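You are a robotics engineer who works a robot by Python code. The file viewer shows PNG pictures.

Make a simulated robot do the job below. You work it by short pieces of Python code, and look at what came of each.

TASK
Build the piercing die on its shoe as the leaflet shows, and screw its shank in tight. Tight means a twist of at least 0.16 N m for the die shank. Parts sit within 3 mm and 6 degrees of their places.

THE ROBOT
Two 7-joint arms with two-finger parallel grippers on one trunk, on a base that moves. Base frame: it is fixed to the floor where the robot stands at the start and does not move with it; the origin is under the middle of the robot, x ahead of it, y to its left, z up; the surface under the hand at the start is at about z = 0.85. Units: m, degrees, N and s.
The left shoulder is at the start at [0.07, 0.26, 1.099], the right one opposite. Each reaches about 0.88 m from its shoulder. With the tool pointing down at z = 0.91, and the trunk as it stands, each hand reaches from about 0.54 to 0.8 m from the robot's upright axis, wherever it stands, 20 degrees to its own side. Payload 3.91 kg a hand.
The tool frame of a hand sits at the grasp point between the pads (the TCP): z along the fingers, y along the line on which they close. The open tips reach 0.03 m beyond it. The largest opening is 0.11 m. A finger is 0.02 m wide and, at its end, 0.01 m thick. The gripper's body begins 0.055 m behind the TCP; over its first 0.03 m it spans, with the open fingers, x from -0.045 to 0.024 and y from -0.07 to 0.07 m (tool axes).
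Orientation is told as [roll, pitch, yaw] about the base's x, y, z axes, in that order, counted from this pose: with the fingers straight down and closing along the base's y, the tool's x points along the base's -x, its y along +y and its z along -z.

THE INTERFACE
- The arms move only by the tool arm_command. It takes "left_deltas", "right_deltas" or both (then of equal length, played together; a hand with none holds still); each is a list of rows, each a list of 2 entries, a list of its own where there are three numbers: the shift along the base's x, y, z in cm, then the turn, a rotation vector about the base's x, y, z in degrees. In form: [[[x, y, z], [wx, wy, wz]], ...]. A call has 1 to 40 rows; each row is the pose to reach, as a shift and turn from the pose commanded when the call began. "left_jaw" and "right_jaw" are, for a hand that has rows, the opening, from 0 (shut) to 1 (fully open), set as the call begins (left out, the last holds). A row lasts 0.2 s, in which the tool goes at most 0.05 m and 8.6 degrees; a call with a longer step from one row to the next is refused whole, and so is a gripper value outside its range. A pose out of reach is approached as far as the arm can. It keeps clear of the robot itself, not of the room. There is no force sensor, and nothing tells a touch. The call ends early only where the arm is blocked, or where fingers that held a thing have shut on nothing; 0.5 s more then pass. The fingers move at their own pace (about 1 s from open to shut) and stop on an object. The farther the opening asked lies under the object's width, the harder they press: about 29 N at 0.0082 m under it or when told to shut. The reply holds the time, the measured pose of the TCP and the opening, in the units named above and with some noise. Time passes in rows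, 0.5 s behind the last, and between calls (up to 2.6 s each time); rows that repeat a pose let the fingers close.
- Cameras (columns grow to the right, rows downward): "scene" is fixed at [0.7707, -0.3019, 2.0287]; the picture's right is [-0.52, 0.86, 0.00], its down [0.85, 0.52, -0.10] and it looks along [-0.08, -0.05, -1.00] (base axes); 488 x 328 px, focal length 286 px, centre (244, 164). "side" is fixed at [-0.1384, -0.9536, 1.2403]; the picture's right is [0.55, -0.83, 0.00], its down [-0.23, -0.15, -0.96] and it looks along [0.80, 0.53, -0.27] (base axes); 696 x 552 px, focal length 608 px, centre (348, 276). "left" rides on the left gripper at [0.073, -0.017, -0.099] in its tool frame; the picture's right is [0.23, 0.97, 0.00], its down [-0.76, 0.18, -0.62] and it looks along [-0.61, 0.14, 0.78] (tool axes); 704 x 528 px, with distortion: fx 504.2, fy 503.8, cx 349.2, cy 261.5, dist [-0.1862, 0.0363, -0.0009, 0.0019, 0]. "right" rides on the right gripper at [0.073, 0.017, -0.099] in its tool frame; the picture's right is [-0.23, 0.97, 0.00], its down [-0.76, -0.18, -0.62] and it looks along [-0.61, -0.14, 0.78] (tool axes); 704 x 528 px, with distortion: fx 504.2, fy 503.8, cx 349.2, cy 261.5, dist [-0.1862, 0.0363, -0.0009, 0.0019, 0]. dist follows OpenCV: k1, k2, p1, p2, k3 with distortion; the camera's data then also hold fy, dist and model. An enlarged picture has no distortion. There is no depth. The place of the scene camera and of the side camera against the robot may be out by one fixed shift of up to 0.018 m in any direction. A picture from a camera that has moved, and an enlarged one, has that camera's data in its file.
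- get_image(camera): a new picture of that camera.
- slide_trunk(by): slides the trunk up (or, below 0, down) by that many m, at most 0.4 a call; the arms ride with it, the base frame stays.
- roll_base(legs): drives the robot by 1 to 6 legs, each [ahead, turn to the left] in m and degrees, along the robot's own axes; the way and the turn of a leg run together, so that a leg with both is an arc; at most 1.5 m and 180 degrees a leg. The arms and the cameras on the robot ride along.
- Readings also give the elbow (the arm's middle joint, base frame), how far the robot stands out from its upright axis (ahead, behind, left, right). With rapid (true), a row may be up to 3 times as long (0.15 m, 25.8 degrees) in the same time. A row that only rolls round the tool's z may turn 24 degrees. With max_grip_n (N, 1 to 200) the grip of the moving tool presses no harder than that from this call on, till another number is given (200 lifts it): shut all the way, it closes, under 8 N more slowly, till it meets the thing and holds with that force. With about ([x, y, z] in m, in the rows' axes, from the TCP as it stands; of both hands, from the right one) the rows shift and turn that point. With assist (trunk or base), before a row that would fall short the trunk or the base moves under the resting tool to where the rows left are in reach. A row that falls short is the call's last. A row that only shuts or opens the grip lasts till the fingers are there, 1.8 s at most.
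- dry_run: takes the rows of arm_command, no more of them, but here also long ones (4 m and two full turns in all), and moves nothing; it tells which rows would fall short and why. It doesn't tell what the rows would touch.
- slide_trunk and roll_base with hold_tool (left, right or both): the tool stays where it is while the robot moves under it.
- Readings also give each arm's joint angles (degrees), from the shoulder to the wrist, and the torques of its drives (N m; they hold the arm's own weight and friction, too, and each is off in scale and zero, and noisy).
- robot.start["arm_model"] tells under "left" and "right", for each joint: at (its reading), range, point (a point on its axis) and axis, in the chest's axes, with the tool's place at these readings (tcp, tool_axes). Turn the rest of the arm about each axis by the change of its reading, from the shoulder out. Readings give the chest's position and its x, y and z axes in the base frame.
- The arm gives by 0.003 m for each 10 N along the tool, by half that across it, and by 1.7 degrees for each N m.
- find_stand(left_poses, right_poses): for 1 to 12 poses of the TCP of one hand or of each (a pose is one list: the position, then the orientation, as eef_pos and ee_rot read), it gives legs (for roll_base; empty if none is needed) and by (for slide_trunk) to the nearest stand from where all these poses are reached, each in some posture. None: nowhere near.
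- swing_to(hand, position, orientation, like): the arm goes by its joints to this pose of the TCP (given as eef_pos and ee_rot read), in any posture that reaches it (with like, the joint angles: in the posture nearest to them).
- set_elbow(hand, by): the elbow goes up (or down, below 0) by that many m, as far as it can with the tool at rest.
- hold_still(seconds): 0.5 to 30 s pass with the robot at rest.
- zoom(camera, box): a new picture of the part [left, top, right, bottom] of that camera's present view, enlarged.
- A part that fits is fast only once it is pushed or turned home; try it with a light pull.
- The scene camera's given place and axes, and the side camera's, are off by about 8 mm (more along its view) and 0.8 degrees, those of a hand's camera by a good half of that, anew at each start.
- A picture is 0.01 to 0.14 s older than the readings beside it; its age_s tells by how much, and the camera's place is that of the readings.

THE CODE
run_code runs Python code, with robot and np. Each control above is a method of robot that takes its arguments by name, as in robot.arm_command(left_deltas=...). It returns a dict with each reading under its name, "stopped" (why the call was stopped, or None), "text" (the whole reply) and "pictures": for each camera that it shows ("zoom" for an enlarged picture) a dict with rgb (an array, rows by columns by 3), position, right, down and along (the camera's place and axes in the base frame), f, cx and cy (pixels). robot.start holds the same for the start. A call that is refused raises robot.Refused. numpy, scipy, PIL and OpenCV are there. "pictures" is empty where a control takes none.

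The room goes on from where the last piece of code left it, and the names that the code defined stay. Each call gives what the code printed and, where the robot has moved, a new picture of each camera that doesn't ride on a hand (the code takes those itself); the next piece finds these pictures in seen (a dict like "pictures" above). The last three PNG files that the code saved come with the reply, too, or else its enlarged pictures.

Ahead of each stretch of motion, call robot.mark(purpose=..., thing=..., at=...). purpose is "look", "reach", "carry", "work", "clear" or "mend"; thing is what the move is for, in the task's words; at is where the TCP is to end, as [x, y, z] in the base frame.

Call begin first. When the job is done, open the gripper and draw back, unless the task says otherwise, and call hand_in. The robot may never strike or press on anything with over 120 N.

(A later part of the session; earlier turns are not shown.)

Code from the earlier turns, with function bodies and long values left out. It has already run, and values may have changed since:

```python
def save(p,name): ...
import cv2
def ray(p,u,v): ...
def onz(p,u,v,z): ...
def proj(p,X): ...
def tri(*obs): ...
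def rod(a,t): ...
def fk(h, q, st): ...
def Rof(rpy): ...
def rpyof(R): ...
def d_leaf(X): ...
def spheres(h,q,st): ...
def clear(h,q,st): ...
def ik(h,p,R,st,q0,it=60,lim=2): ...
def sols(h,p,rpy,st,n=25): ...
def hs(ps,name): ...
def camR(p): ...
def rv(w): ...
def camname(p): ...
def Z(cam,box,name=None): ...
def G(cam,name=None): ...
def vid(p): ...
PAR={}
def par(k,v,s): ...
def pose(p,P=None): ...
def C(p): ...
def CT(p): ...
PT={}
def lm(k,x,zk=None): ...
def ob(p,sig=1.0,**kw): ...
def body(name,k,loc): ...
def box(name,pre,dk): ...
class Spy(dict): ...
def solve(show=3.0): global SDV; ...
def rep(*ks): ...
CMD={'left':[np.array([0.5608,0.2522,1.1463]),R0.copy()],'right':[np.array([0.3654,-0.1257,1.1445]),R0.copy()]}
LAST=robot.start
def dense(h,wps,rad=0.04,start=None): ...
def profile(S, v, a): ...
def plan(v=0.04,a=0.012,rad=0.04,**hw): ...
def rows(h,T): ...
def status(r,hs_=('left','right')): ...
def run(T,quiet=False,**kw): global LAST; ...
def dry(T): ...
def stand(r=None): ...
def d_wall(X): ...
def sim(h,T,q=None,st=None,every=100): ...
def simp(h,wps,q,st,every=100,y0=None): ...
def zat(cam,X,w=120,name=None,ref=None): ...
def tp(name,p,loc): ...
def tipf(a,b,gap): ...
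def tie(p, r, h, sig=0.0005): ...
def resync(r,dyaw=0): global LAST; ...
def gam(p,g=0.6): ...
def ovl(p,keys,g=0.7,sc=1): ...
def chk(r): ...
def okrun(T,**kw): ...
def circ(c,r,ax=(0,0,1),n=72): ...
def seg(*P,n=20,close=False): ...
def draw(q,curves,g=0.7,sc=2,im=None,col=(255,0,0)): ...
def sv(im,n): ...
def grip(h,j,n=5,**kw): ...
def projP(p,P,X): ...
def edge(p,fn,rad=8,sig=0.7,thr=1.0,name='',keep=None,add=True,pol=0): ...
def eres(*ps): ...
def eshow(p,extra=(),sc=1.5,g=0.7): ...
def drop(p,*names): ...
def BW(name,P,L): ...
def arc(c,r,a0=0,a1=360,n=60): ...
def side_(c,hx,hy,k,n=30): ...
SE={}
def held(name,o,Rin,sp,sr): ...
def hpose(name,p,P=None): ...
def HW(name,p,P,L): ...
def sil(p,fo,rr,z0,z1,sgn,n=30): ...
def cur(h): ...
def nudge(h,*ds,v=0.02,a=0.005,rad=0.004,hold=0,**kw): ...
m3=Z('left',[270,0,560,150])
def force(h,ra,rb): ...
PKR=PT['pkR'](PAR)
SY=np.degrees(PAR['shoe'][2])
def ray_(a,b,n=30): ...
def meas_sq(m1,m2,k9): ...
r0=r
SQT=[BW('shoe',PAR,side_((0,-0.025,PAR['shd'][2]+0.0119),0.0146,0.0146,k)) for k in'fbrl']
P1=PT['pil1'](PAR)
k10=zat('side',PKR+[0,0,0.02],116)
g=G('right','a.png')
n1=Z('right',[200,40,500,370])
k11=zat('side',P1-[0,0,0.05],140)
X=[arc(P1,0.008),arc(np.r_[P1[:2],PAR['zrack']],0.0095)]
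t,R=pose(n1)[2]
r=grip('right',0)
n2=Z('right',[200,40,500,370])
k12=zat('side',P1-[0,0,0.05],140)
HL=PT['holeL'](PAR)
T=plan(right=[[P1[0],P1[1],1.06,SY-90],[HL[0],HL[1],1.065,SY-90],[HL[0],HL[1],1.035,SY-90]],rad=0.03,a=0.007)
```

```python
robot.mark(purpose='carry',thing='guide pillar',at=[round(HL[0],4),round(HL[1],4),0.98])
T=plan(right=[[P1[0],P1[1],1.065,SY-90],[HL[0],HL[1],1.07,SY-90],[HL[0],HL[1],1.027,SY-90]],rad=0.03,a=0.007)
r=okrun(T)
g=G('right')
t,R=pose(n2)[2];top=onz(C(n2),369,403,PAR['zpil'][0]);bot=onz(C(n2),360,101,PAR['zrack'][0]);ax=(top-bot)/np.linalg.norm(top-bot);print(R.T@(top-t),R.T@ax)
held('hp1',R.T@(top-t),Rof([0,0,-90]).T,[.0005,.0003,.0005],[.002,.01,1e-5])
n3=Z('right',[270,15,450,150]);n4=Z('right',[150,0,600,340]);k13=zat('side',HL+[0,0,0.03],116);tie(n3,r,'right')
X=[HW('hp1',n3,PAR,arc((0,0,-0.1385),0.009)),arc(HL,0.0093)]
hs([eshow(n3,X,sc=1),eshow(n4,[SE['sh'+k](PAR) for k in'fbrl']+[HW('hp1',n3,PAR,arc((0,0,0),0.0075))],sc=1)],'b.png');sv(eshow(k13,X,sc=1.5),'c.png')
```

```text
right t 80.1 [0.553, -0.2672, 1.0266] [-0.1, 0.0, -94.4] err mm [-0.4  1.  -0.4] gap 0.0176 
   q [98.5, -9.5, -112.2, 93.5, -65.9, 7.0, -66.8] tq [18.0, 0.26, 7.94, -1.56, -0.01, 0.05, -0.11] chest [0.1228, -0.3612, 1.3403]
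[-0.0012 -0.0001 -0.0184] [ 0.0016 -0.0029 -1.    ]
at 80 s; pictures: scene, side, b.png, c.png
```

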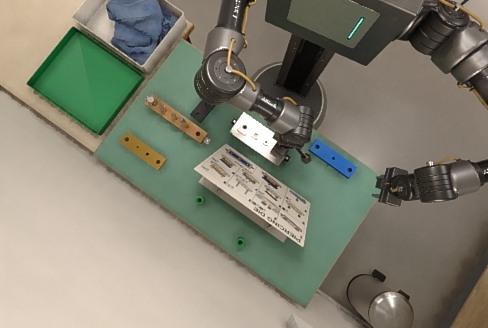

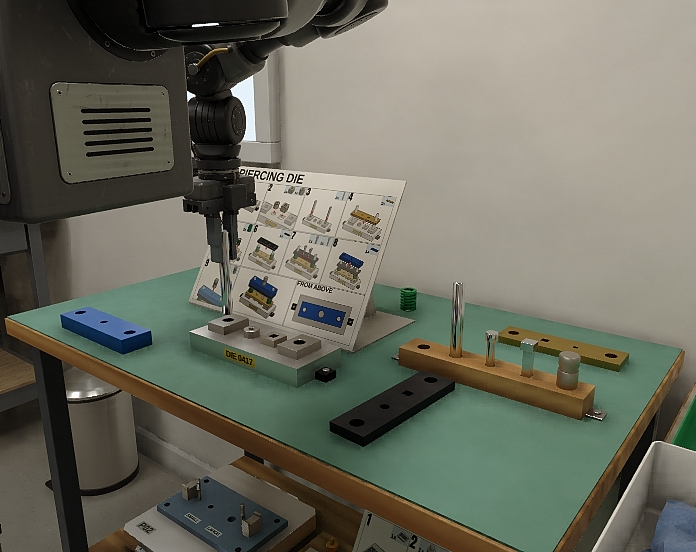

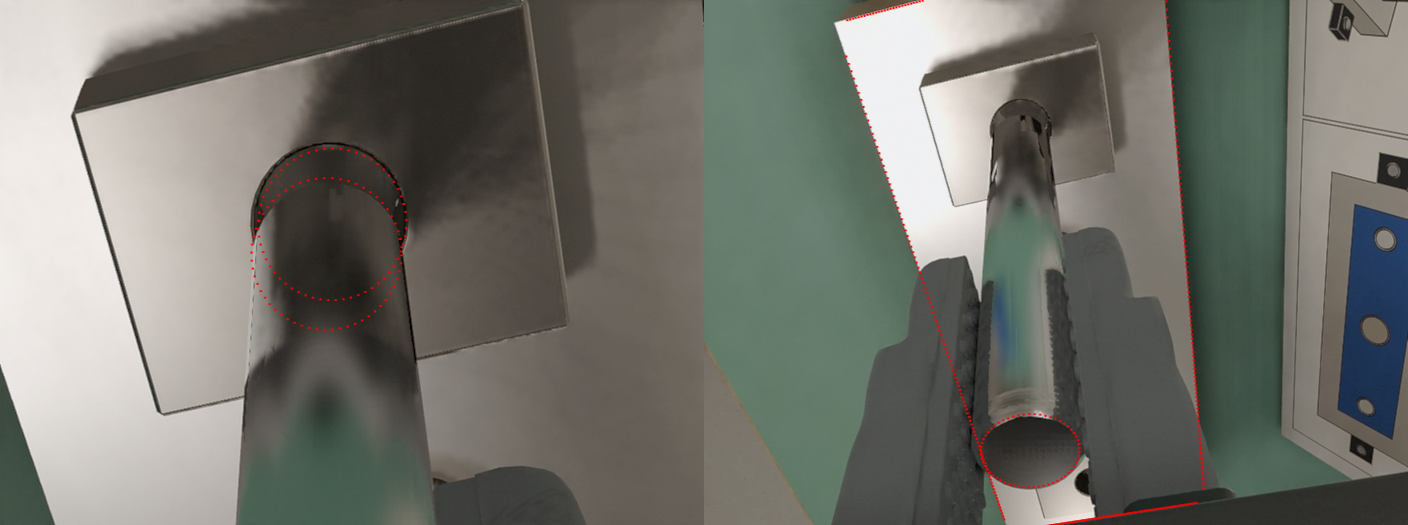

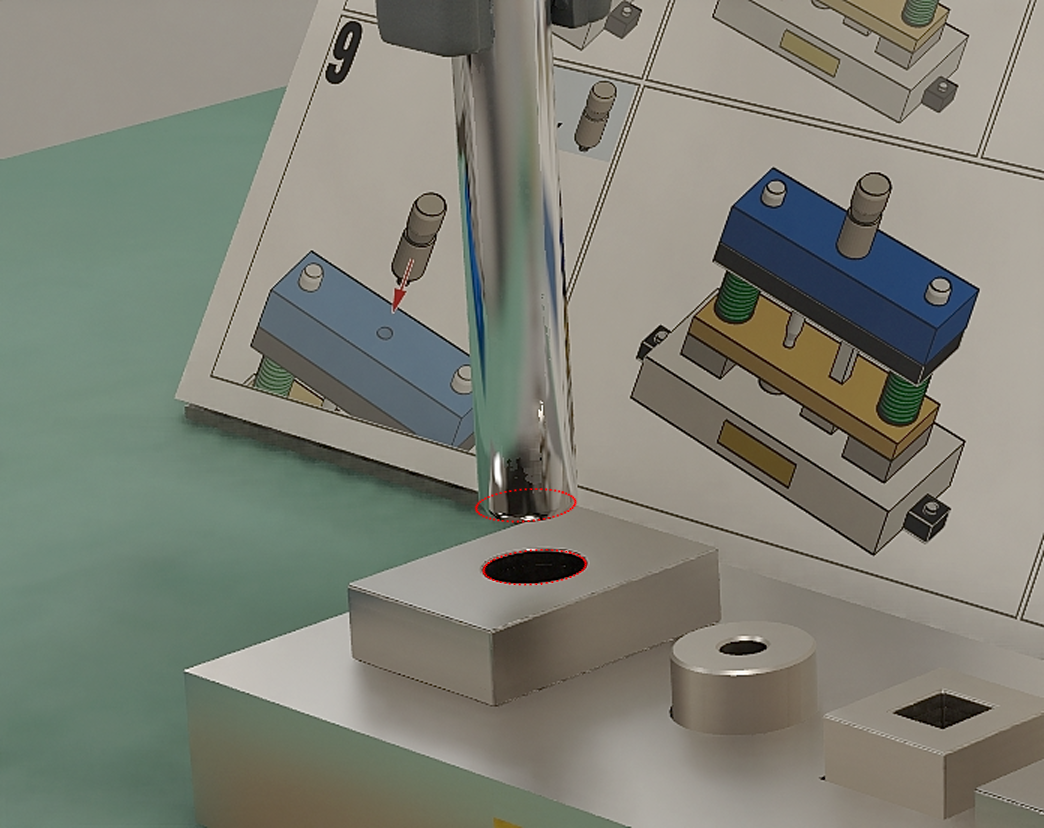

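```python
par('rh',0.0095,0.0005);par('pl',[0.137,0.009,0.0075],np.array([0.002,0.0001,0.0003]))
for n_,s in(('L',1),('R',-1)):SE['h'+n_]=lambda P,s=s:BW('shoe',P,arc((0,s*P['hp'][0],P['hb'][0]),P['rh'][0]))
def meas_pil(nm,S,n3,n4,k13):
    v0=proj(C(n3),PT['hole'+S](PAR))[0][1]
    edge(n3,SE['h'+S],5,name='h',keep=lambda u,v:v<v0+10,sig=1.2)
    for k in'flb':edge(n3,SE['b'+S+k],5,name='b'+k,sig=2)
    edge(n4,SE['shf'],5,name='shf',keep=lambda u,v:v<260);edge(n4,SE['shb'],5,name='shb',keep=lambda u,v:v<440)
    edge(n4,lambda P:HW(nm,n3,P,arc((0,0,0),P['pl'][2])),4,name='top',sig=1)
    edge(n3,lambda P:HW(nm,n3,P,arc((0,0,-P['pl'][0]),P['pl'][1],10,145)),6,name='bot',sig=1)
    for s in(1,-1):
        edge(k13,sil(k13,lambda P:hpose(nm,n3,P),lambda P:P['pl'][1],-0.134,-0.06,s,50),3,name='s%d'%s)
        edge(n3,sil(n3,lambda P:hpose(nm,n3,P),lambda P:P['pl'][1],-0.13,-0.07,s,50),4,name='s%d'%s)
    edge(k13,lambda P:HW(nm,n3,P,arc((0,0,-P['pl'][0]-0.0015),P['pl'][2],170,280)),3,name='end',sig=1)
    solve();eres(n3,n4,k13);rep(nm,'pl','rh')
    t,R=hpose(nm,n3);d=(t-(PAR['pl'][0]+0.0015)*R[:,2]-PT['hole'+S](PAR))*1000;print('bottom-hole',d,np.degrees(R[:2,2]));return d
d=meas_pil('hp1','L',n3,n4,k13)
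hs([eshow(n3,sc=1),eshow(k13,sc=2)[325:850,450:1000]],'a.png')
```

```text
rms 0.34
[('h', 33, 1.1), ('bf', 30, 2.3), ('bl', 29, 0.5), ('bb', 26, 3.9), ('shf', 33, 0.3), ('shb', 77, 0.2), ('top', 54, 0.3), ('bot', 51, 0.5), ('s1', 45, 1.4), ('s1', 47, 1.3), ('s-1', 49, 0.6), ('s-1', 50, 0.5), ('end', 51, 0.6)]
hp1 [ 0.1  0.  -0.3 -1.3 -0.3  0. ] +- [0.3 0.1 0.4 1.1 2.5 0. ]
pl [137.2   8.9   7.4] +- [0.5 0.  0.1]
rh [9.8] +- [0.1]
bottom-hole [-0.2683  0.4835 12.4858] [-0.036  -0.0268]
at 80 s; pictures: a.png
```

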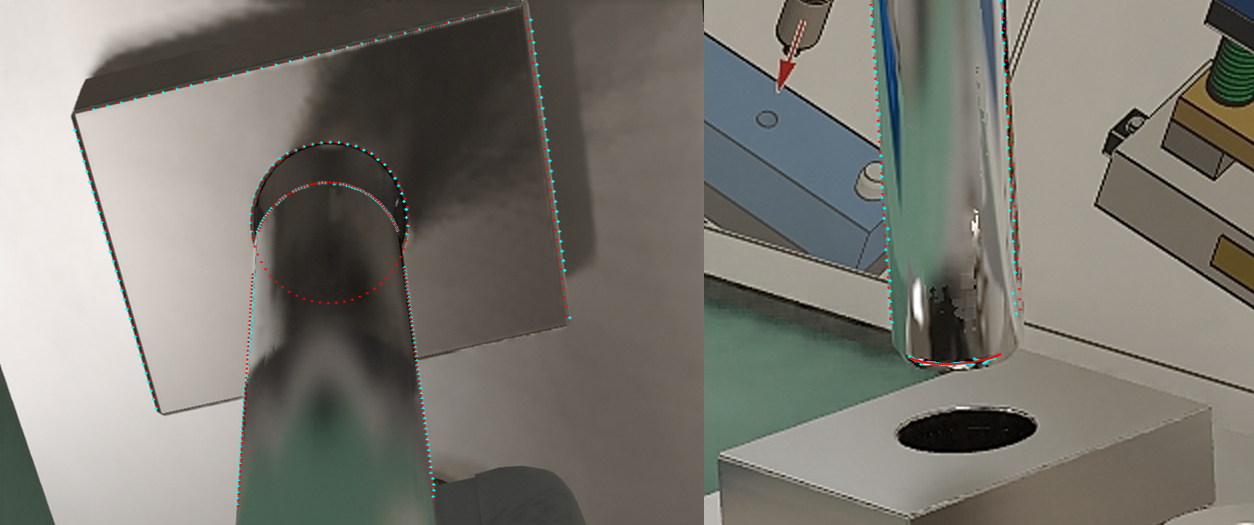

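```python
drop(n3,'bb','bf');drop(k13,'s1','end');solve();t,R=hpose('hp1',n3);d=(t-0.139*R[:,2]-PT['holeL'](PAR))*1000;print(d)
r0=r
r=nudge('right',[-d[0],-d[1],-6],[-d[0],-d[1],-d[2]-5],v=0.006,a=0.003);F=force('right',r0,r);print(F)
if F[2]<4:
    r=nudge('right',[0,0,-24],v=0.007,a=0.003);F=force('right',r0,r);print(F)
k14=zat('side',HL+[0,0,0.05],140,'a.png')
```

```text
rms 0.34
[-0.2532  0.1836 12.4167]
right t 81.5 [0.554, -0.2672, 1.0112] [-0.1, 0.0, -94.4] err mm [0.3 1.2 1.6] gap 0.0176 
   q [96.6, -9.9, -113.6, 92.2, -65.0, 5.6, -67.6] tq [18.23, -0.3, 7.83, -1.72, 0.05, -0.08, -0.03] chest [0.123, -0.3614, 1.3403]
[-0.4 -0.5  0.4]
right t 83.1 [0.5544, -0.2676, 0.9858] [0.0, 0.0, -94.4] err mm [0.7 0.8 0.2] gap 0.0176 
   q [93.9, -10.5, -115.5, 90.5, -63.7, 3.7, -68.7] tq [18.66, 0.75, 8.02, -0.84, 0.12, -0.14, -0.04] chest [0.123, -0.3613, 1.3403]
[-0.2 -0.3 -0.6]
at 83 s; pictures: scene, side, a.png
```

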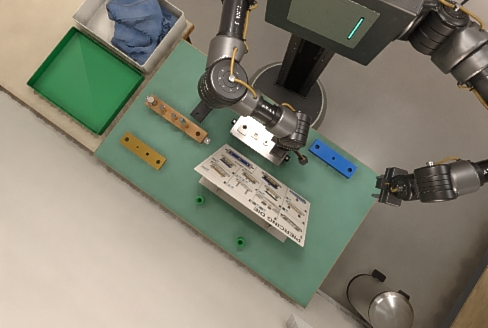

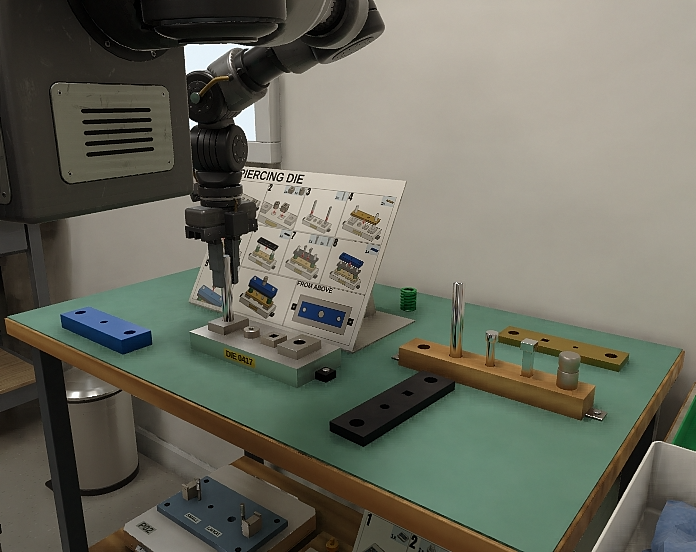

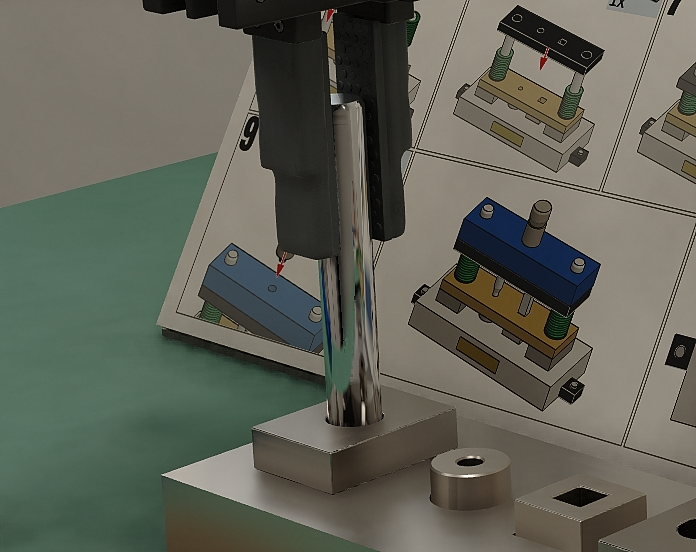

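```python
robot.mark(purpose='work',thing='guide pillar',at=(CMD['right'][0]-[0,0,0.006]).round(4).tolist())
r1_=r
r=nudge('right',[0,0,-16],v=0.004,a=0.003);print(force('right',r1_,r))
k15=zat('side',HL+[0,0,0.05],140,'a.png')
def shift(a,b,box,m=60):
    x0,y0,x1,y1=box;A=cv2.cvtColor(a['rgb'],cv2.COLOR_RGB2GRAY).astype(np.float32);B=cv2.cvtColor(b['rgb'],cv2.COLOR_RGB2GRAY).astype(np.float32)
    X0,Y0=max(0,x0-m),max(0,y0-m);S=cv2.matchTemplate(B[Y0:y1+m,X0:x1+m],A[y0:y1,x0:x1],cv2.TM_CCOEFF_NORMED);j,i=np.unravel_index(S.argmax(),S.shape)
    sub=lambda l,c,r_:0.5*(l-r_)/(l-2*c+r_)
    return np.array([X0+i+sub(*S[j,i-1:i+2])-x0-(b['cx']-a['cx']),Y0+j+sub(*S[j-1:j+2,i])-y0-(b['cy']-a['cy'])]).round(2),round(float(S.max()),2)
print(shift(k14,k15,(333,90,362,125)),shift(k14,k15,(255,140,320,265)),np.diff(proj(C(k14),[HL+[0,0,0.11],HL+[0,0,0.109]]),axis=0))
```

```text
right t 84.3 [0.5537, -0.2667, 0.9757] [0.1, -0.1, -94.4] err mm [0.  1.7 6.1] gap 0.0176 
   q [92.8, -10.8, -116.3, 89.2, -63.3, 3.2, -69.5] tq [12.66, -1.08, 4.02, -0.61, 0.17, -0.18, -0.05] chest [0.1201, -0.3612, 1.3404]
[ 0.  -0.5 17. ]
(array([ 0.45, 26.2 ]), 0.93) (array([ 0.79, 26.02]), 0.89) [[0.1781 2.9762]]
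at 84 s; pictures: scene, side, a.png
```

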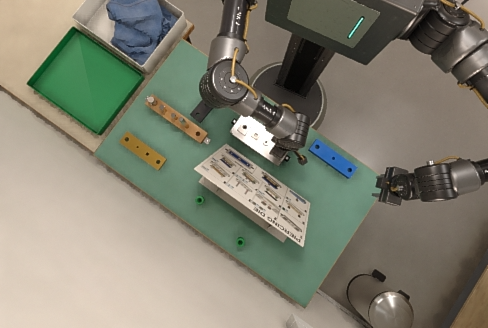

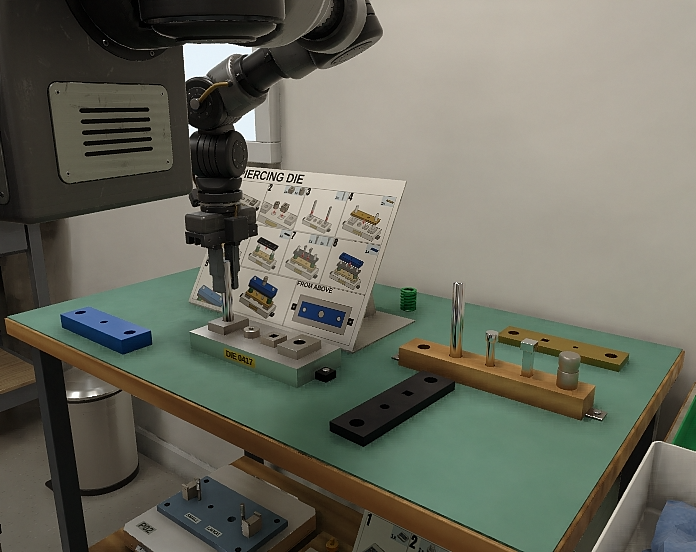

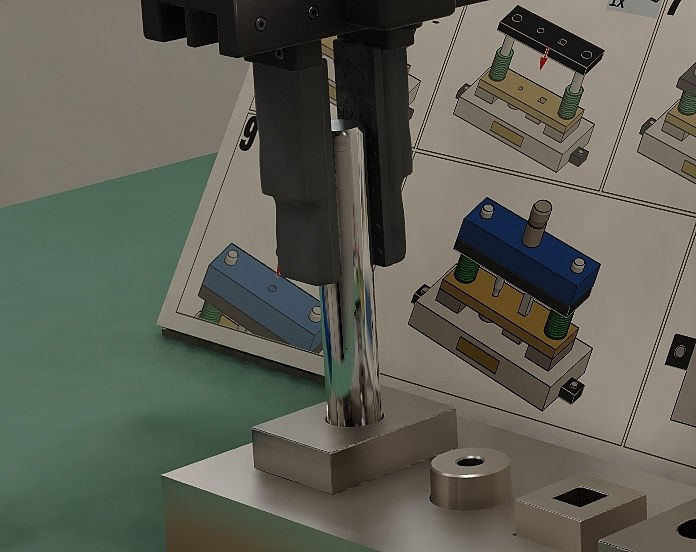

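```python
r=nudge('right',[0,0,-6],v=0.004,a=0.003);print(force('right',r1_,r))
k16=zat('side',HL+[0,0,0.05],140);print(shift(k14,k16,(333,90,362,125)),shift(k14,k16,(255,140,320,265)))
up=(LAST['right_eef_pos'][2]-CMD['right'][0][2])*1000;print(up)
r=nudge('right',[0,0,22-shift(k14,k16,(255,140,320,265))[0][1]/2.976+2],v=0.006,a=0.004);print(force('right',r1_,r))
k17=zat('side',HL+[0,0,0.05],140);print(shift(k14,k17,(333,90,362,125)),shift(k14,k17,(255,140,320,265)))
sv(eshow(k16,[arc(np.r_[HL[:2],0.9937],0.0075)],sc=2)[100:500,500:900],'a.png')
```

```text
right t 85.2 [0.5529, -0.2663, 0.9747] [0.2, 0.0, -94.5] err mm [-0.8  2.1 11.1] gap 0.0177 
   q [92.6, -10.9, -116.4, 89.0, -63.1, 2.9, -69.6] tq [9.19, -0.95, 1.48, -0.47, 0.35, -0.07, -0.15] chest [0.1185, -0.3617, 1.3416]
[ 0.1 -0.8 27.3]
(array([-2.02, 26.08]), 0.95) (array([-0.98, 32.56]), 0.87)
11.116736557257866
right t 86.5 [0.5542, -0.2664, 0.9763] [0.1, 0.0, -94.5] err mm [ 0.5  2.  -0.3] gap 0.0176 
   q [93.5, -11.0, -117.0, 89.9, -62.2, 3.4, -68.7] tq [18.57, -0.22, 7.34, -1.39, -0.16, 0.11, -0.04] chest [0.1215, -0.361, 1.3416]
[0.3 1.  0.5]
(array([-1.01, 18.92]), 0.97) (array([-0.15, 25.08]), 0.89)
at 86 s; pictures: scene, side, a.png
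```

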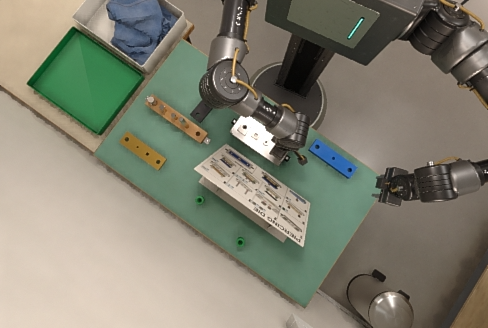

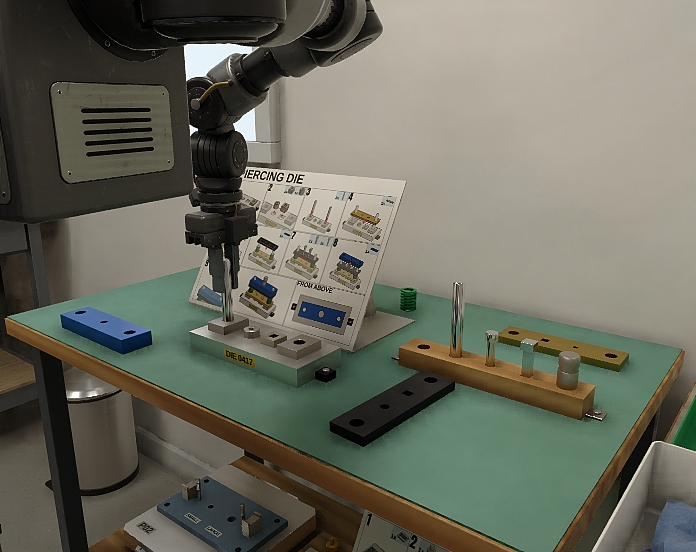

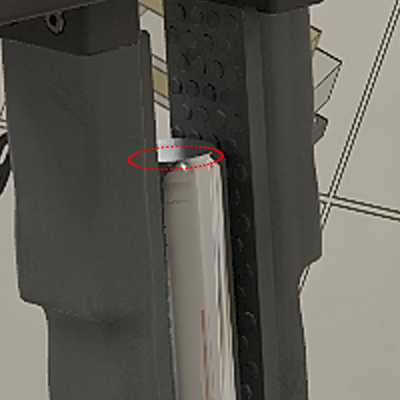

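```python
HL=PT['holeL'](PAR)
A_=eshow(m3,[arc(HL-[0,0,dd],0.0092) for dd in(0.0147,0.038,0.0443)],sc=2.5,g=1)[0:550,550:1200]
B_=cv2.resize(m3['rgb'],None,fx=2.5,fy=2.5,interpolation=cv2.INTER_CUBIC)[0:550,550:1200].astype(float);B_=np.clip((B_-40)*2.5,0,255).astype(np.uint8)
hs([A_,B_],'a.png')
```

```text
at 86 s; pictures: a.png
```

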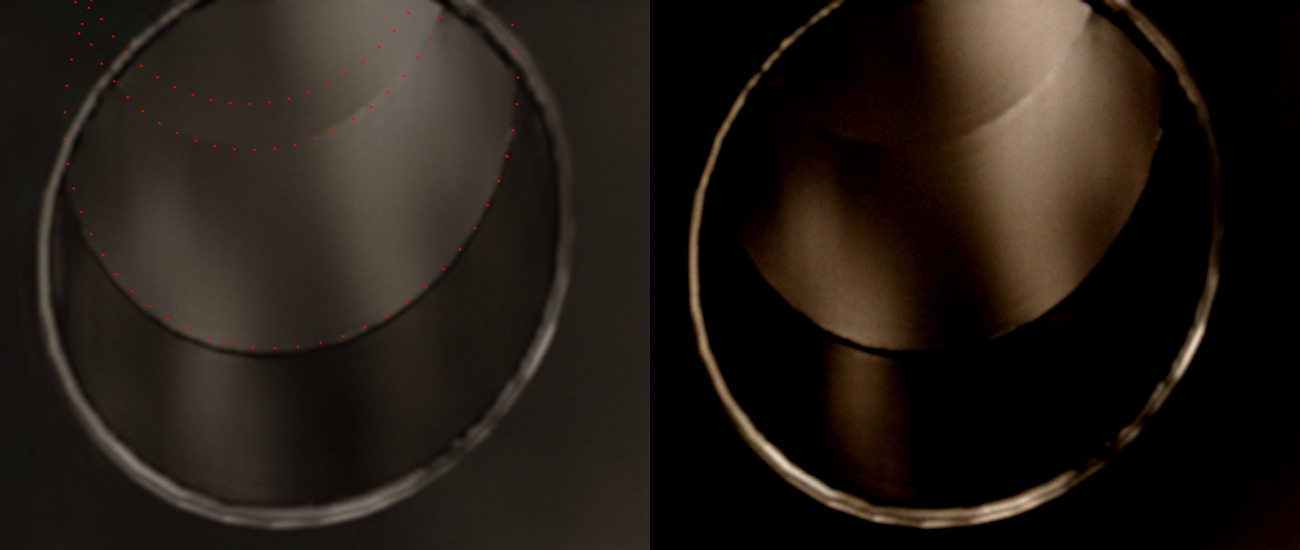

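```python
r=nudge('right',[0,0,-3.5],v=0.005,a=0.005,quiet=True)
robot.mark(purpose='clear',thing='guide pillar',at=[0.554,-0.28,1.05])
r=grip('right',0.4,n=1,quiet=True);print(r['right_finger_gap'])
P2=PT['pil2'](PAR)
robot.mark(purpose='reach',thing='second guide pillar',at=[round(P2[0],4),round(P2[1],4),0.975])
T=plan(right=[[HL[0],HL[1]-0.005,1.055,SY-90],[P2[0],P2[1]+0.003,1.055,SY-90],[P2[0],P2[1]-0.001,0.975,SY-90]],rad=0.05);r=okrun(T)
n5=Z('right',[200,40,500,370]);t,R=pose(n5)[2];print(R.T@(P2-t))
hs([eshow(n5,[arc(P2,0.0074),arc(np.r_[P2[:2],PAR['zrack']],0.01)],sc=1)],'b.png')
```

```text
0.0434
right t 91.6 [0.6561, -0.633, 0.9756] [0.0, 0.1, -94.5] err mm [-0.1  0.4  0.6] gap 0.0434 
   q [96.5, 39.9, -124.1, 101.0, -59.6, -0.6, -110.2] tq [17.77, -1.41, 7.03, 0.3, 0.05, -0.15, 0.09] chest [0.1218, -0.3614, 1.3426]
[-0.0014 -0.0004 -0.0204]
at 92 s; pictures: scene, side, b.png
```

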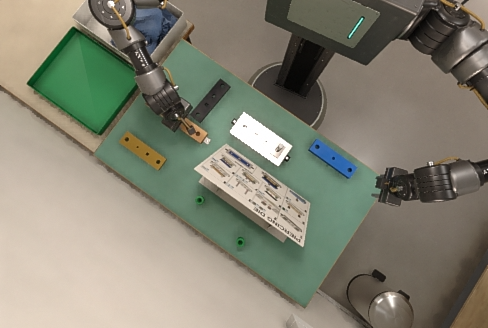

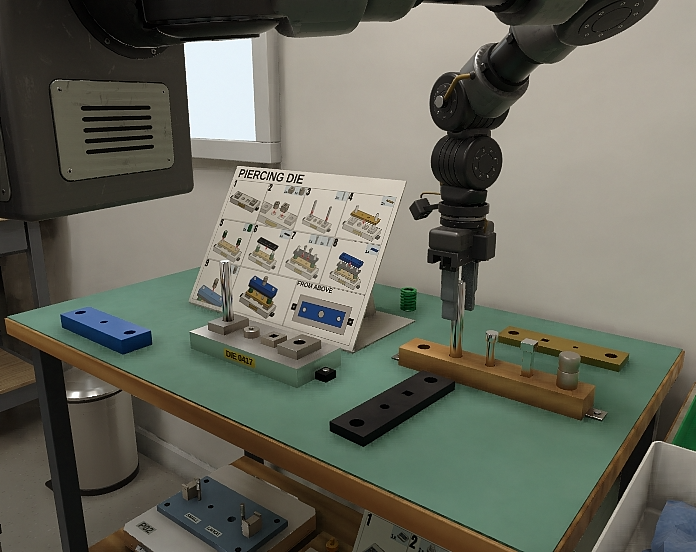

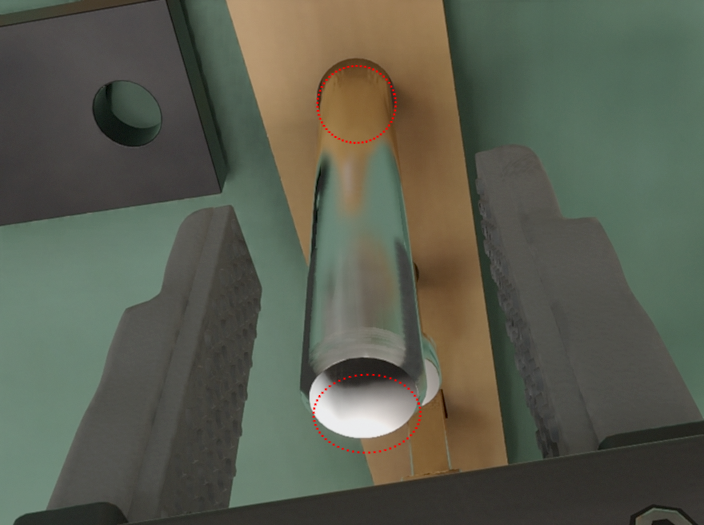

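```python
PT['pil2b']=lambda P:np.r_[P['p_pil2'],P['zrack']];ob(n5,2,pil2=(363,396),pil2b=(355,97),blkR=(127,113.5),blk_fr=(221,192));tie(n5,r,'right')
r=grip('right',0);assert 0.016<r['right_finger_gap']<0.0185
n6=Z('right',[200,40,500,370]);solve();t,R=pose(n5)[2];o=R.T@(PT['pil2'](PAR)-t);print(o);o[1]=0
held('hp2',o,Rof([0,0,-90]).T,[.0005,.0003,.0005],[.002,.01,1e-5])
HR=PT['holeR'](PAR)
robot.mark(purpose='carry',thing='second guide pillar',at=[round(HR[0],4),round(HR[1],4),0.977])
c=CMD['right'][0];T=plan(right=[[c[0],c[1],1.06,SY-90],[HR[0],HR[1]-0.001,1.06,SY-90],[HR[0],HR[1]-0.001,1.024,SY-90]],rad=0.03,a=0.007)
r=okrun(T)
n7=Z('right',[270,15,450,150]);n8=Z('right',[150,0,600,340]);k18=zat('side',HR+[0,0,0.03],116);tie(n7,r,'right');solve()
X=[HW('hp2',n7,PAR,arc((0,0,-0.1372),0.009)),arc(HR,0.0098)]
hs([eshow(n7,X,sc=1),eshow(n8,[SE['sh'+k](PAR) for k in'fbrl']+[HW('hp2',n7,PAR,arc((0,0,0),0.0075))],sc=1)],'b.png');sv(eshow(k18,X,sc=1),'c.png')
```

```text
right t 93.2 [0.6559, -0.633, 0.9754] [-0.1, 0.0, -94.4] err mm [-0.3  0.4  0.4] gap 0.0177 
   q [96.5, 39.8, -124.1, 100.9, -59.7, -0.4, -110.2] tq [17.59, -1.84, 7.25, -1.03, 0.29, -0.19, -0.12] chest [0.1217, -0.3614, 1.3425]
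rms 0.34
[ 0.0003 -0.0005 -0.0187]
right t 96.5 [0.5403, -0.4286, 1.0239] [0.0, 0.1, -94.4] err mm [-0.9  0.2 -0.1] gap 0.0177 
   q [98.7, 13.6, -114.1, 120.3, -66.6, -3.5, -65.5] tq [17.41, -0.53, 7.85, -0.35, 0.02, -0.08, -0.06] chest [0.1213, -0.3609, 1.3409]
rms 0.35
at 97 s; pictures: scene, side, b.png, c.png
```

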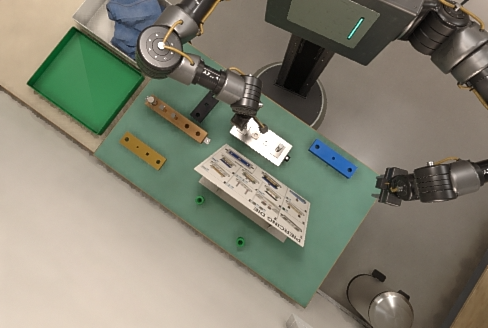

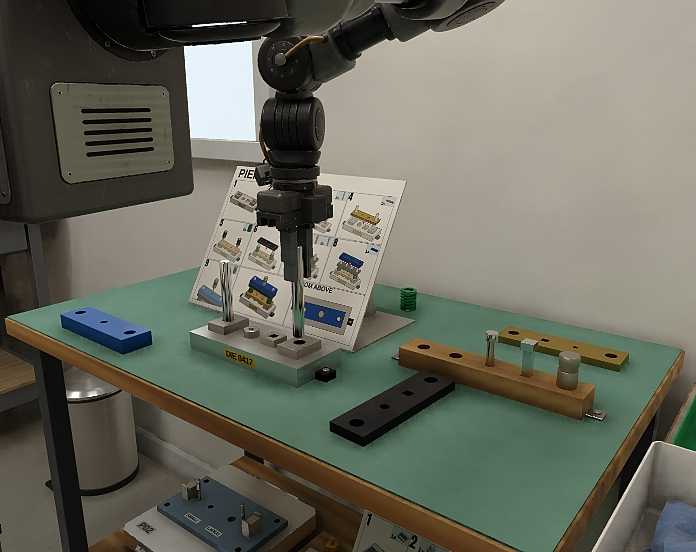

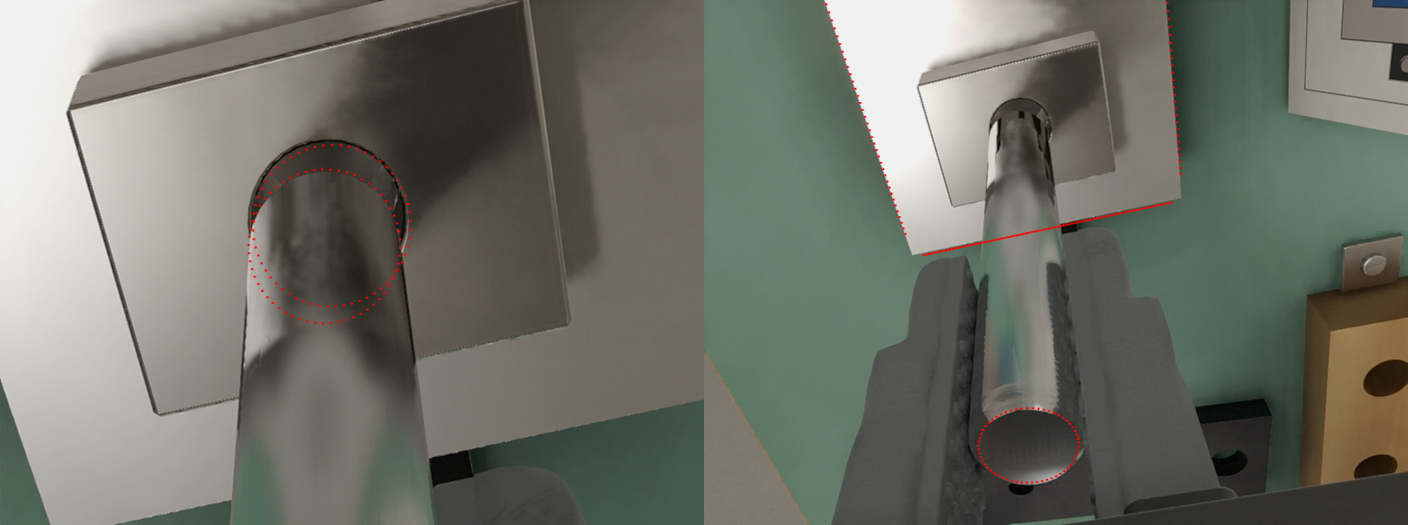

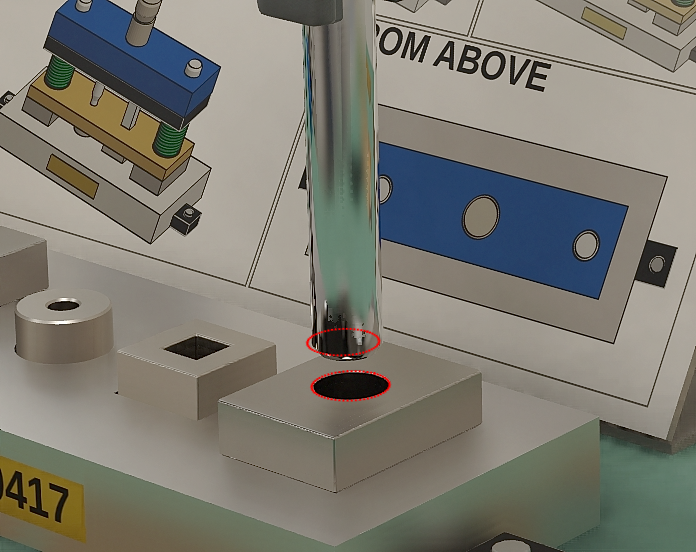

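```python
edge(n8,SE['shr'],4,name='shr',keep=lambda u,v:(u<275)|(u>385))
d=meas_pil('hp2','R',n7,n8,k18);drop(n7,'bb','bf');drop(k18,'end');solve();t,R=hpose('hp2',n7);d=(t-0.1395*R[:,2]-PT['holeR'](PAR))*1000;print(d,np.degrees(R[:2,2]))
hs([eshow(n7,sc=1),eshow(k18,sc=2)[325:850,450:1000]],'a.png')
assert np.abs(d[:2]).max()<1.5
r0=r
r=nudge('right',[-d[0],-d[1],-5],[-d[0],-d[1],-d[2]-5],v=0.006,a=0.003);F=force('right',r0,r);print(F)
if F[2]<4:
    robot.mark(purpose='work',thing='second guide pillar',at=(CMD['right'][0]-[0,0,0.034]).round(4).tolist())
    r=nudge('right',[0,0,-34-7],v=0.008,a=0.003);F=force('right',r0,r);print(F)
k19=zat('side',(HL+HR)/2+[0,0,0.05],150);sv(eshow(k19,[arc(np.r_[H[:2],0.995],0.0075) for H in(HL,HR)],sc=1.5),'c.png')
```

```text
rms 0.35
[('shr', 55, 0.4), ('h', 30, 1.6), ('bf', 30, 0.9), ('bl', 25, 1.2), ('bb', 30, 4.0), ('shf', 35, 0.2), ('shb', 24, 0.3), ('top', 53, 0.4), ('bot', 58, 0.5), ('s1', 39, 2.6), ('s1', 47, 0.5), ('s-1', 22, 1.3), ('s-1', 50, 0.8), ('end', 51, 0.6)]
hp2 [ 0.3 -0.  -0.4  0.  -4.5 -0. ] +- [0.3 0.1 0.3 1.  2.2 0. ]
pl [138.2   8.9   7.5] +- [0.4 0.  0.1]
rh [9.8] +- [0.1]
bottom-hole [-0.4468  0.612   9.7497] [0.0107 0.1119]
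rms 0.34
[-0.029   1.4813 10.3685] [-0.038  -0.2566]
right t 97.8 [0.5418, -0.4294, 1.0087] [0.2, 0.2, -94.4] err mm [0.6 0.9 0.1] gap 0.0177 
   q [96.7, 13.7, -115.0, 119.4, -66.0, -5.7, -66.5] tq [17.25, -0.85, 7.27, 0.96, -0.39, 0.15, 0.02] chest [0.1215, -0.3611, 1.3409]
[ 1.6  2.  -1.1]
right t 99.8 [0.5417, -0.4286, 0.9764] [-0.1, 0.0, -94.5] err mm [0.5 1.7 8.8] gap 0.0177 
   q [92.5, 13.0, -116.9, 115.6, -65.0, -8.7, -69.6] tq [11.86, -1.05, 2.42, -0.78, -0.14, -0.21, -0.02] chest [0.1196, -0.3613, 1.3404]
[-0.6  0.8 19.9]
at 100 s; pictures: scene, side, a.png, c.png
```

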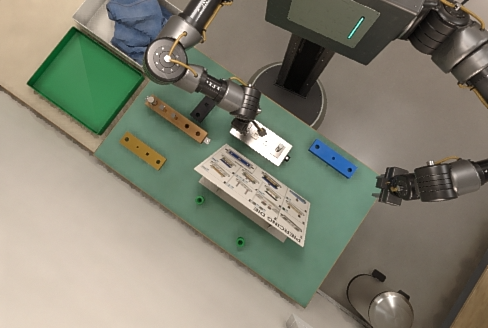

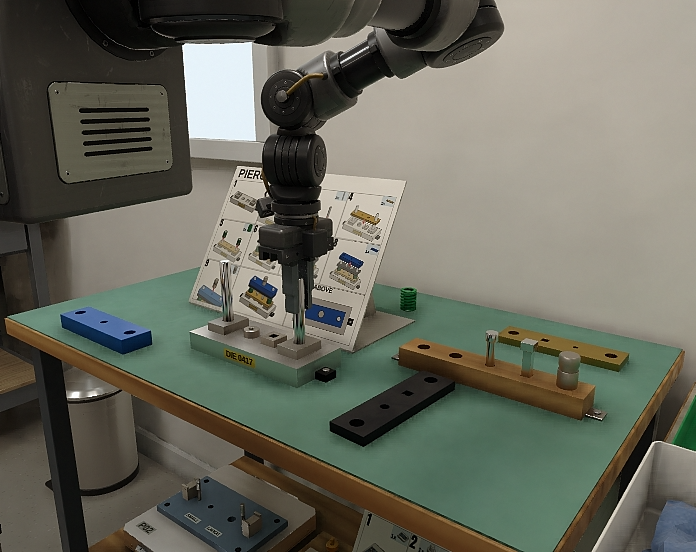

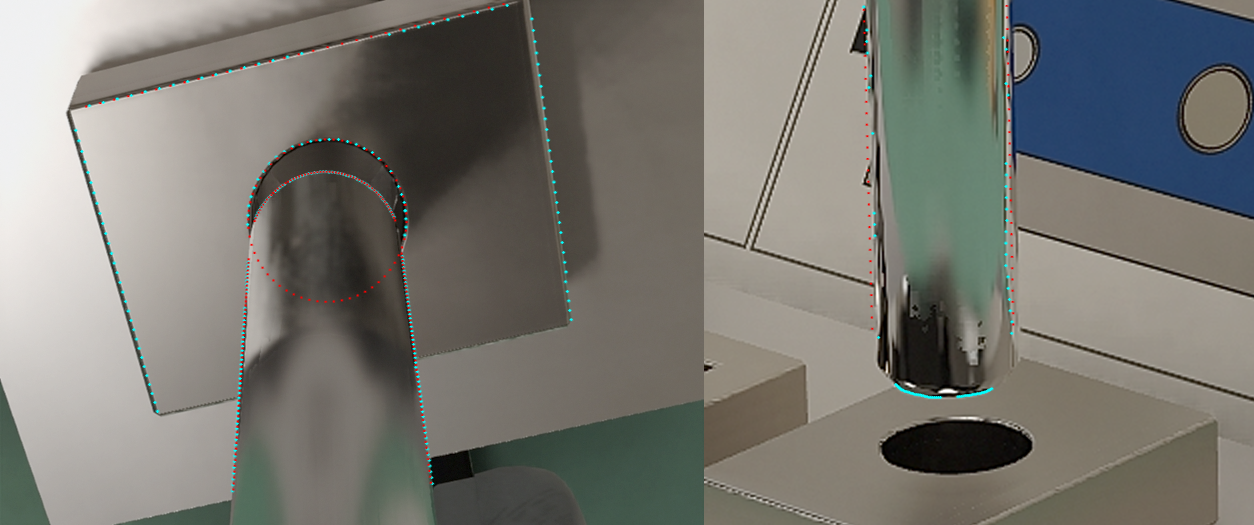

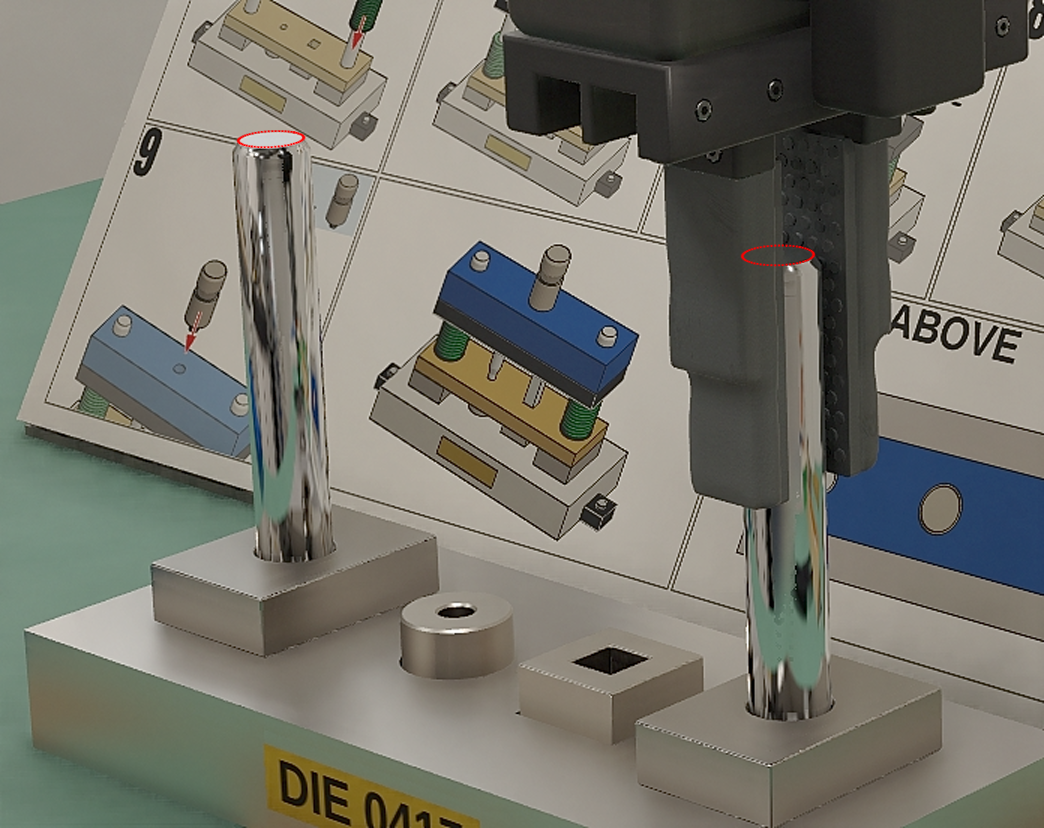

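```python
drop(k18);solve()
GP_=PAR['gold'];GY=np.degrees(GP_[2]);print(GP_,GY,PAR['goldd'])
r=nudge('right',[0,1,6],v=0.006,a=0.006,quiet=True)
robot.mark(purpose='clear',thing='second guide pillar',at=[0.58,-0.75,1.06])
r=grip('right',0.75,n=1,quiet=True);print(r['right_finger_gap'])
r=okrun(plan(right=[[HR[0],HR[1]-0.005,1.06,SY-90],[0.58,-0.75,1.06,-110]],rad=0.05))
q=np.array(r['right_joint angles'])
for hd in(18,22,26):
    st=stand();st[2]=hd;print(hd)
    q2=simp('right',[[0.834,-0.739,1.02,-94],[0.834,-0.739,0.88,-94]],q,st,y0=-94)
    q2=simp('right',[[0.83,-0.74,1.06,-94],[0.62,-0.66,1.07,-184],[0.5475,-0.348,1.07,-274],[0.5475,-0.348,0.925,-274]],q2,st)
```

```text
rms 0.33
[ 0.8343 -0.7387 -0.0746] -4.274841773453053 [0.0276 0.1008 0.0113]
0.0827
right t 104.7 [0.5799, -0.7489, 1.0599] [0.0, -0.2, -110.1] err mm [-0.1  1.1 -0.1] gap 0.0827 
   q [111.1, 63.8, -123.3, 119.1, -73.3, 1.1, -101.1] tq [12.67, -4.94, 7.35, -0.23, -0.12, -0.01, 0.02] chest [0.1227, -0.3625, 1.3409]
18
  end [  79   41 -130   42  -49   26 -144] margins [59 64 17 27 11 89 27] clear [0.117 0.08 ] elbow [ 0.62 -0.72  1.26] bad []
  end [  83   15 -115  111  -67  -15  116] margins [62 38 17 10  4 89 27] clear [0.061 0.08 ] elbow [ 0.64 -0.54  1.29] bad []
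22
  end [  80   49 -129   49  -47   23 -143] margins [59 72 17 27 11 92 28] clear [0.09 0.08] elbow [ 0.63 -0.73  1.27] bad []
  end [  85   18 -118  115  -64  -16  120] margins [58 41 17  6  3 93 27] clear [0.061 0.08 ] elbow [ 0.66 -0.53  1.29] bad []
26
  end [  80   56 -129   54  -46   21 -142] margins [59 79 16 26 11 94 28] clear [0.065 0.08 ] elbow [ 0.63 -0.74  1.28] bad []
  end [  89   20 -126  119  -57  -18  124] margins [47 43 16  3  1 95 27] clear [0.061 0.08 ] elbow [ 0.67 -0.5   1.32] bad []
at 105 s; pictures: scene, side
```

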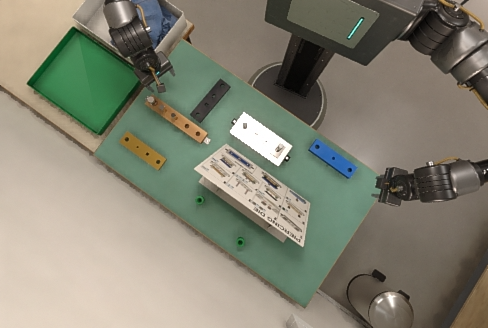

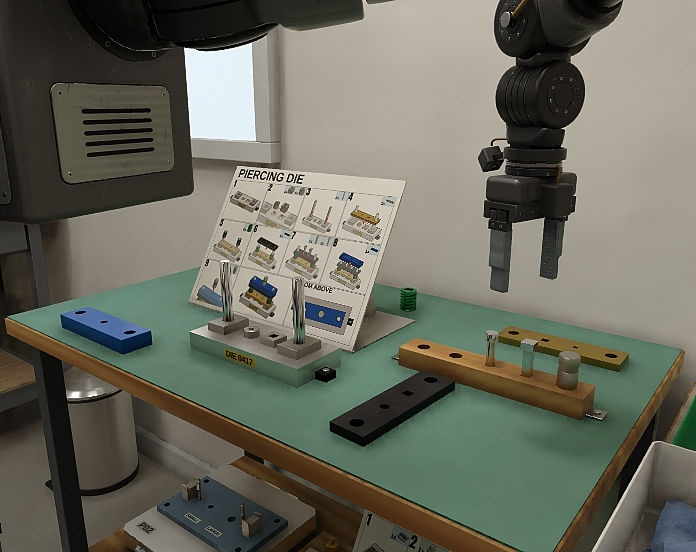

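```python
g=G('right');n9=zat('right',PT['spunch'](PAR)-[0,0,0.02],300,None,g);tie(n9,r,'right');A_=ovl(n9,['rpunch','spunch','shank','rack_fr'])
robot.mark(purpose='reach',thing='brass stripper plate',at=[0.8343,-0.7387,0.881])
r=robot.roll_base(legs=[[0,12]]);resync(r,12);chk(r)
r=okrun(plan(right=[[0.82,-0.735,1.03,GY-90],[GP_[0],GP_[1]-0.001,0.94,GY-90]],rad=0.06))
n10=Z('right',[100,0,610,380]);tie(n10,r,'right')
def PE(name,k,z=1,n=100): return lambda P:BW(name,P,side_((0,0,z*P[name+'d'][2]),P[name+'d'][0],P[name+'d'][1],k,n))
hs([A_,eshow(n10,[PE('gold',k)(PAR) for k in'fbrl']+[arc(PT['gold'+k](PAR),rr) for k,rr in(('L',0.0095),('R',0.0095),('pR',0.0045))],sc=1)],'a.png')
```

```text
{'shank': (438.0, 213.7), 'rack_fr': (335.1, 297.0)}
left t 106.3 [0.4183, 0.1523, 1.0784] [-0.2, -0.3, -62.8] err mm [0. 0. 0.] gap 0.0499 
   q [110.1, 57.5, -118.8, 117.3, -74.7, 4.5, 66.9] tq [15.16, -2.46, 4.62, -0.29, -0.11, -0.16, -0.16] chest [0.1211, -0.3605, 1.3415]
right t 106.3 [0.6507, -0.6437, 1.0601] [0.2, -0.1, -98.0] err mm [0. 0. 0.] gap 0.0827 
   q [111.1, 63.8, -123.2, 119.1, -73.3, 1.1, -101.1] tq [12.52, -4.37, 7.1, -0.22, -0.01, -0.11, 0.05] chest [0.1211, -0.3605, 1.3415]
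base [0.1238, -0.3599, 17.7] [0.501, 0.284, 0.645, 0.666] {'left': np.float64(-62.8), 'right': np.float64(-98.0)}
right t 108.6 [0.8346, -0.7397, 0.9394] [0.2, 0.1, -94.3] err mm [ 0.3 -0.  -0.6] gap 0.0827 
   q [87.4, 46.0, -128.1, 50.5, -55.9, 22.6, -145.6] tq [17.88, 0.28, 5.11, -4.03, 0.05, -0.06, -0.05] chest [0.1216, -0.362, 1.3412]
at 109 s; pictures: scene, side, a.png
```

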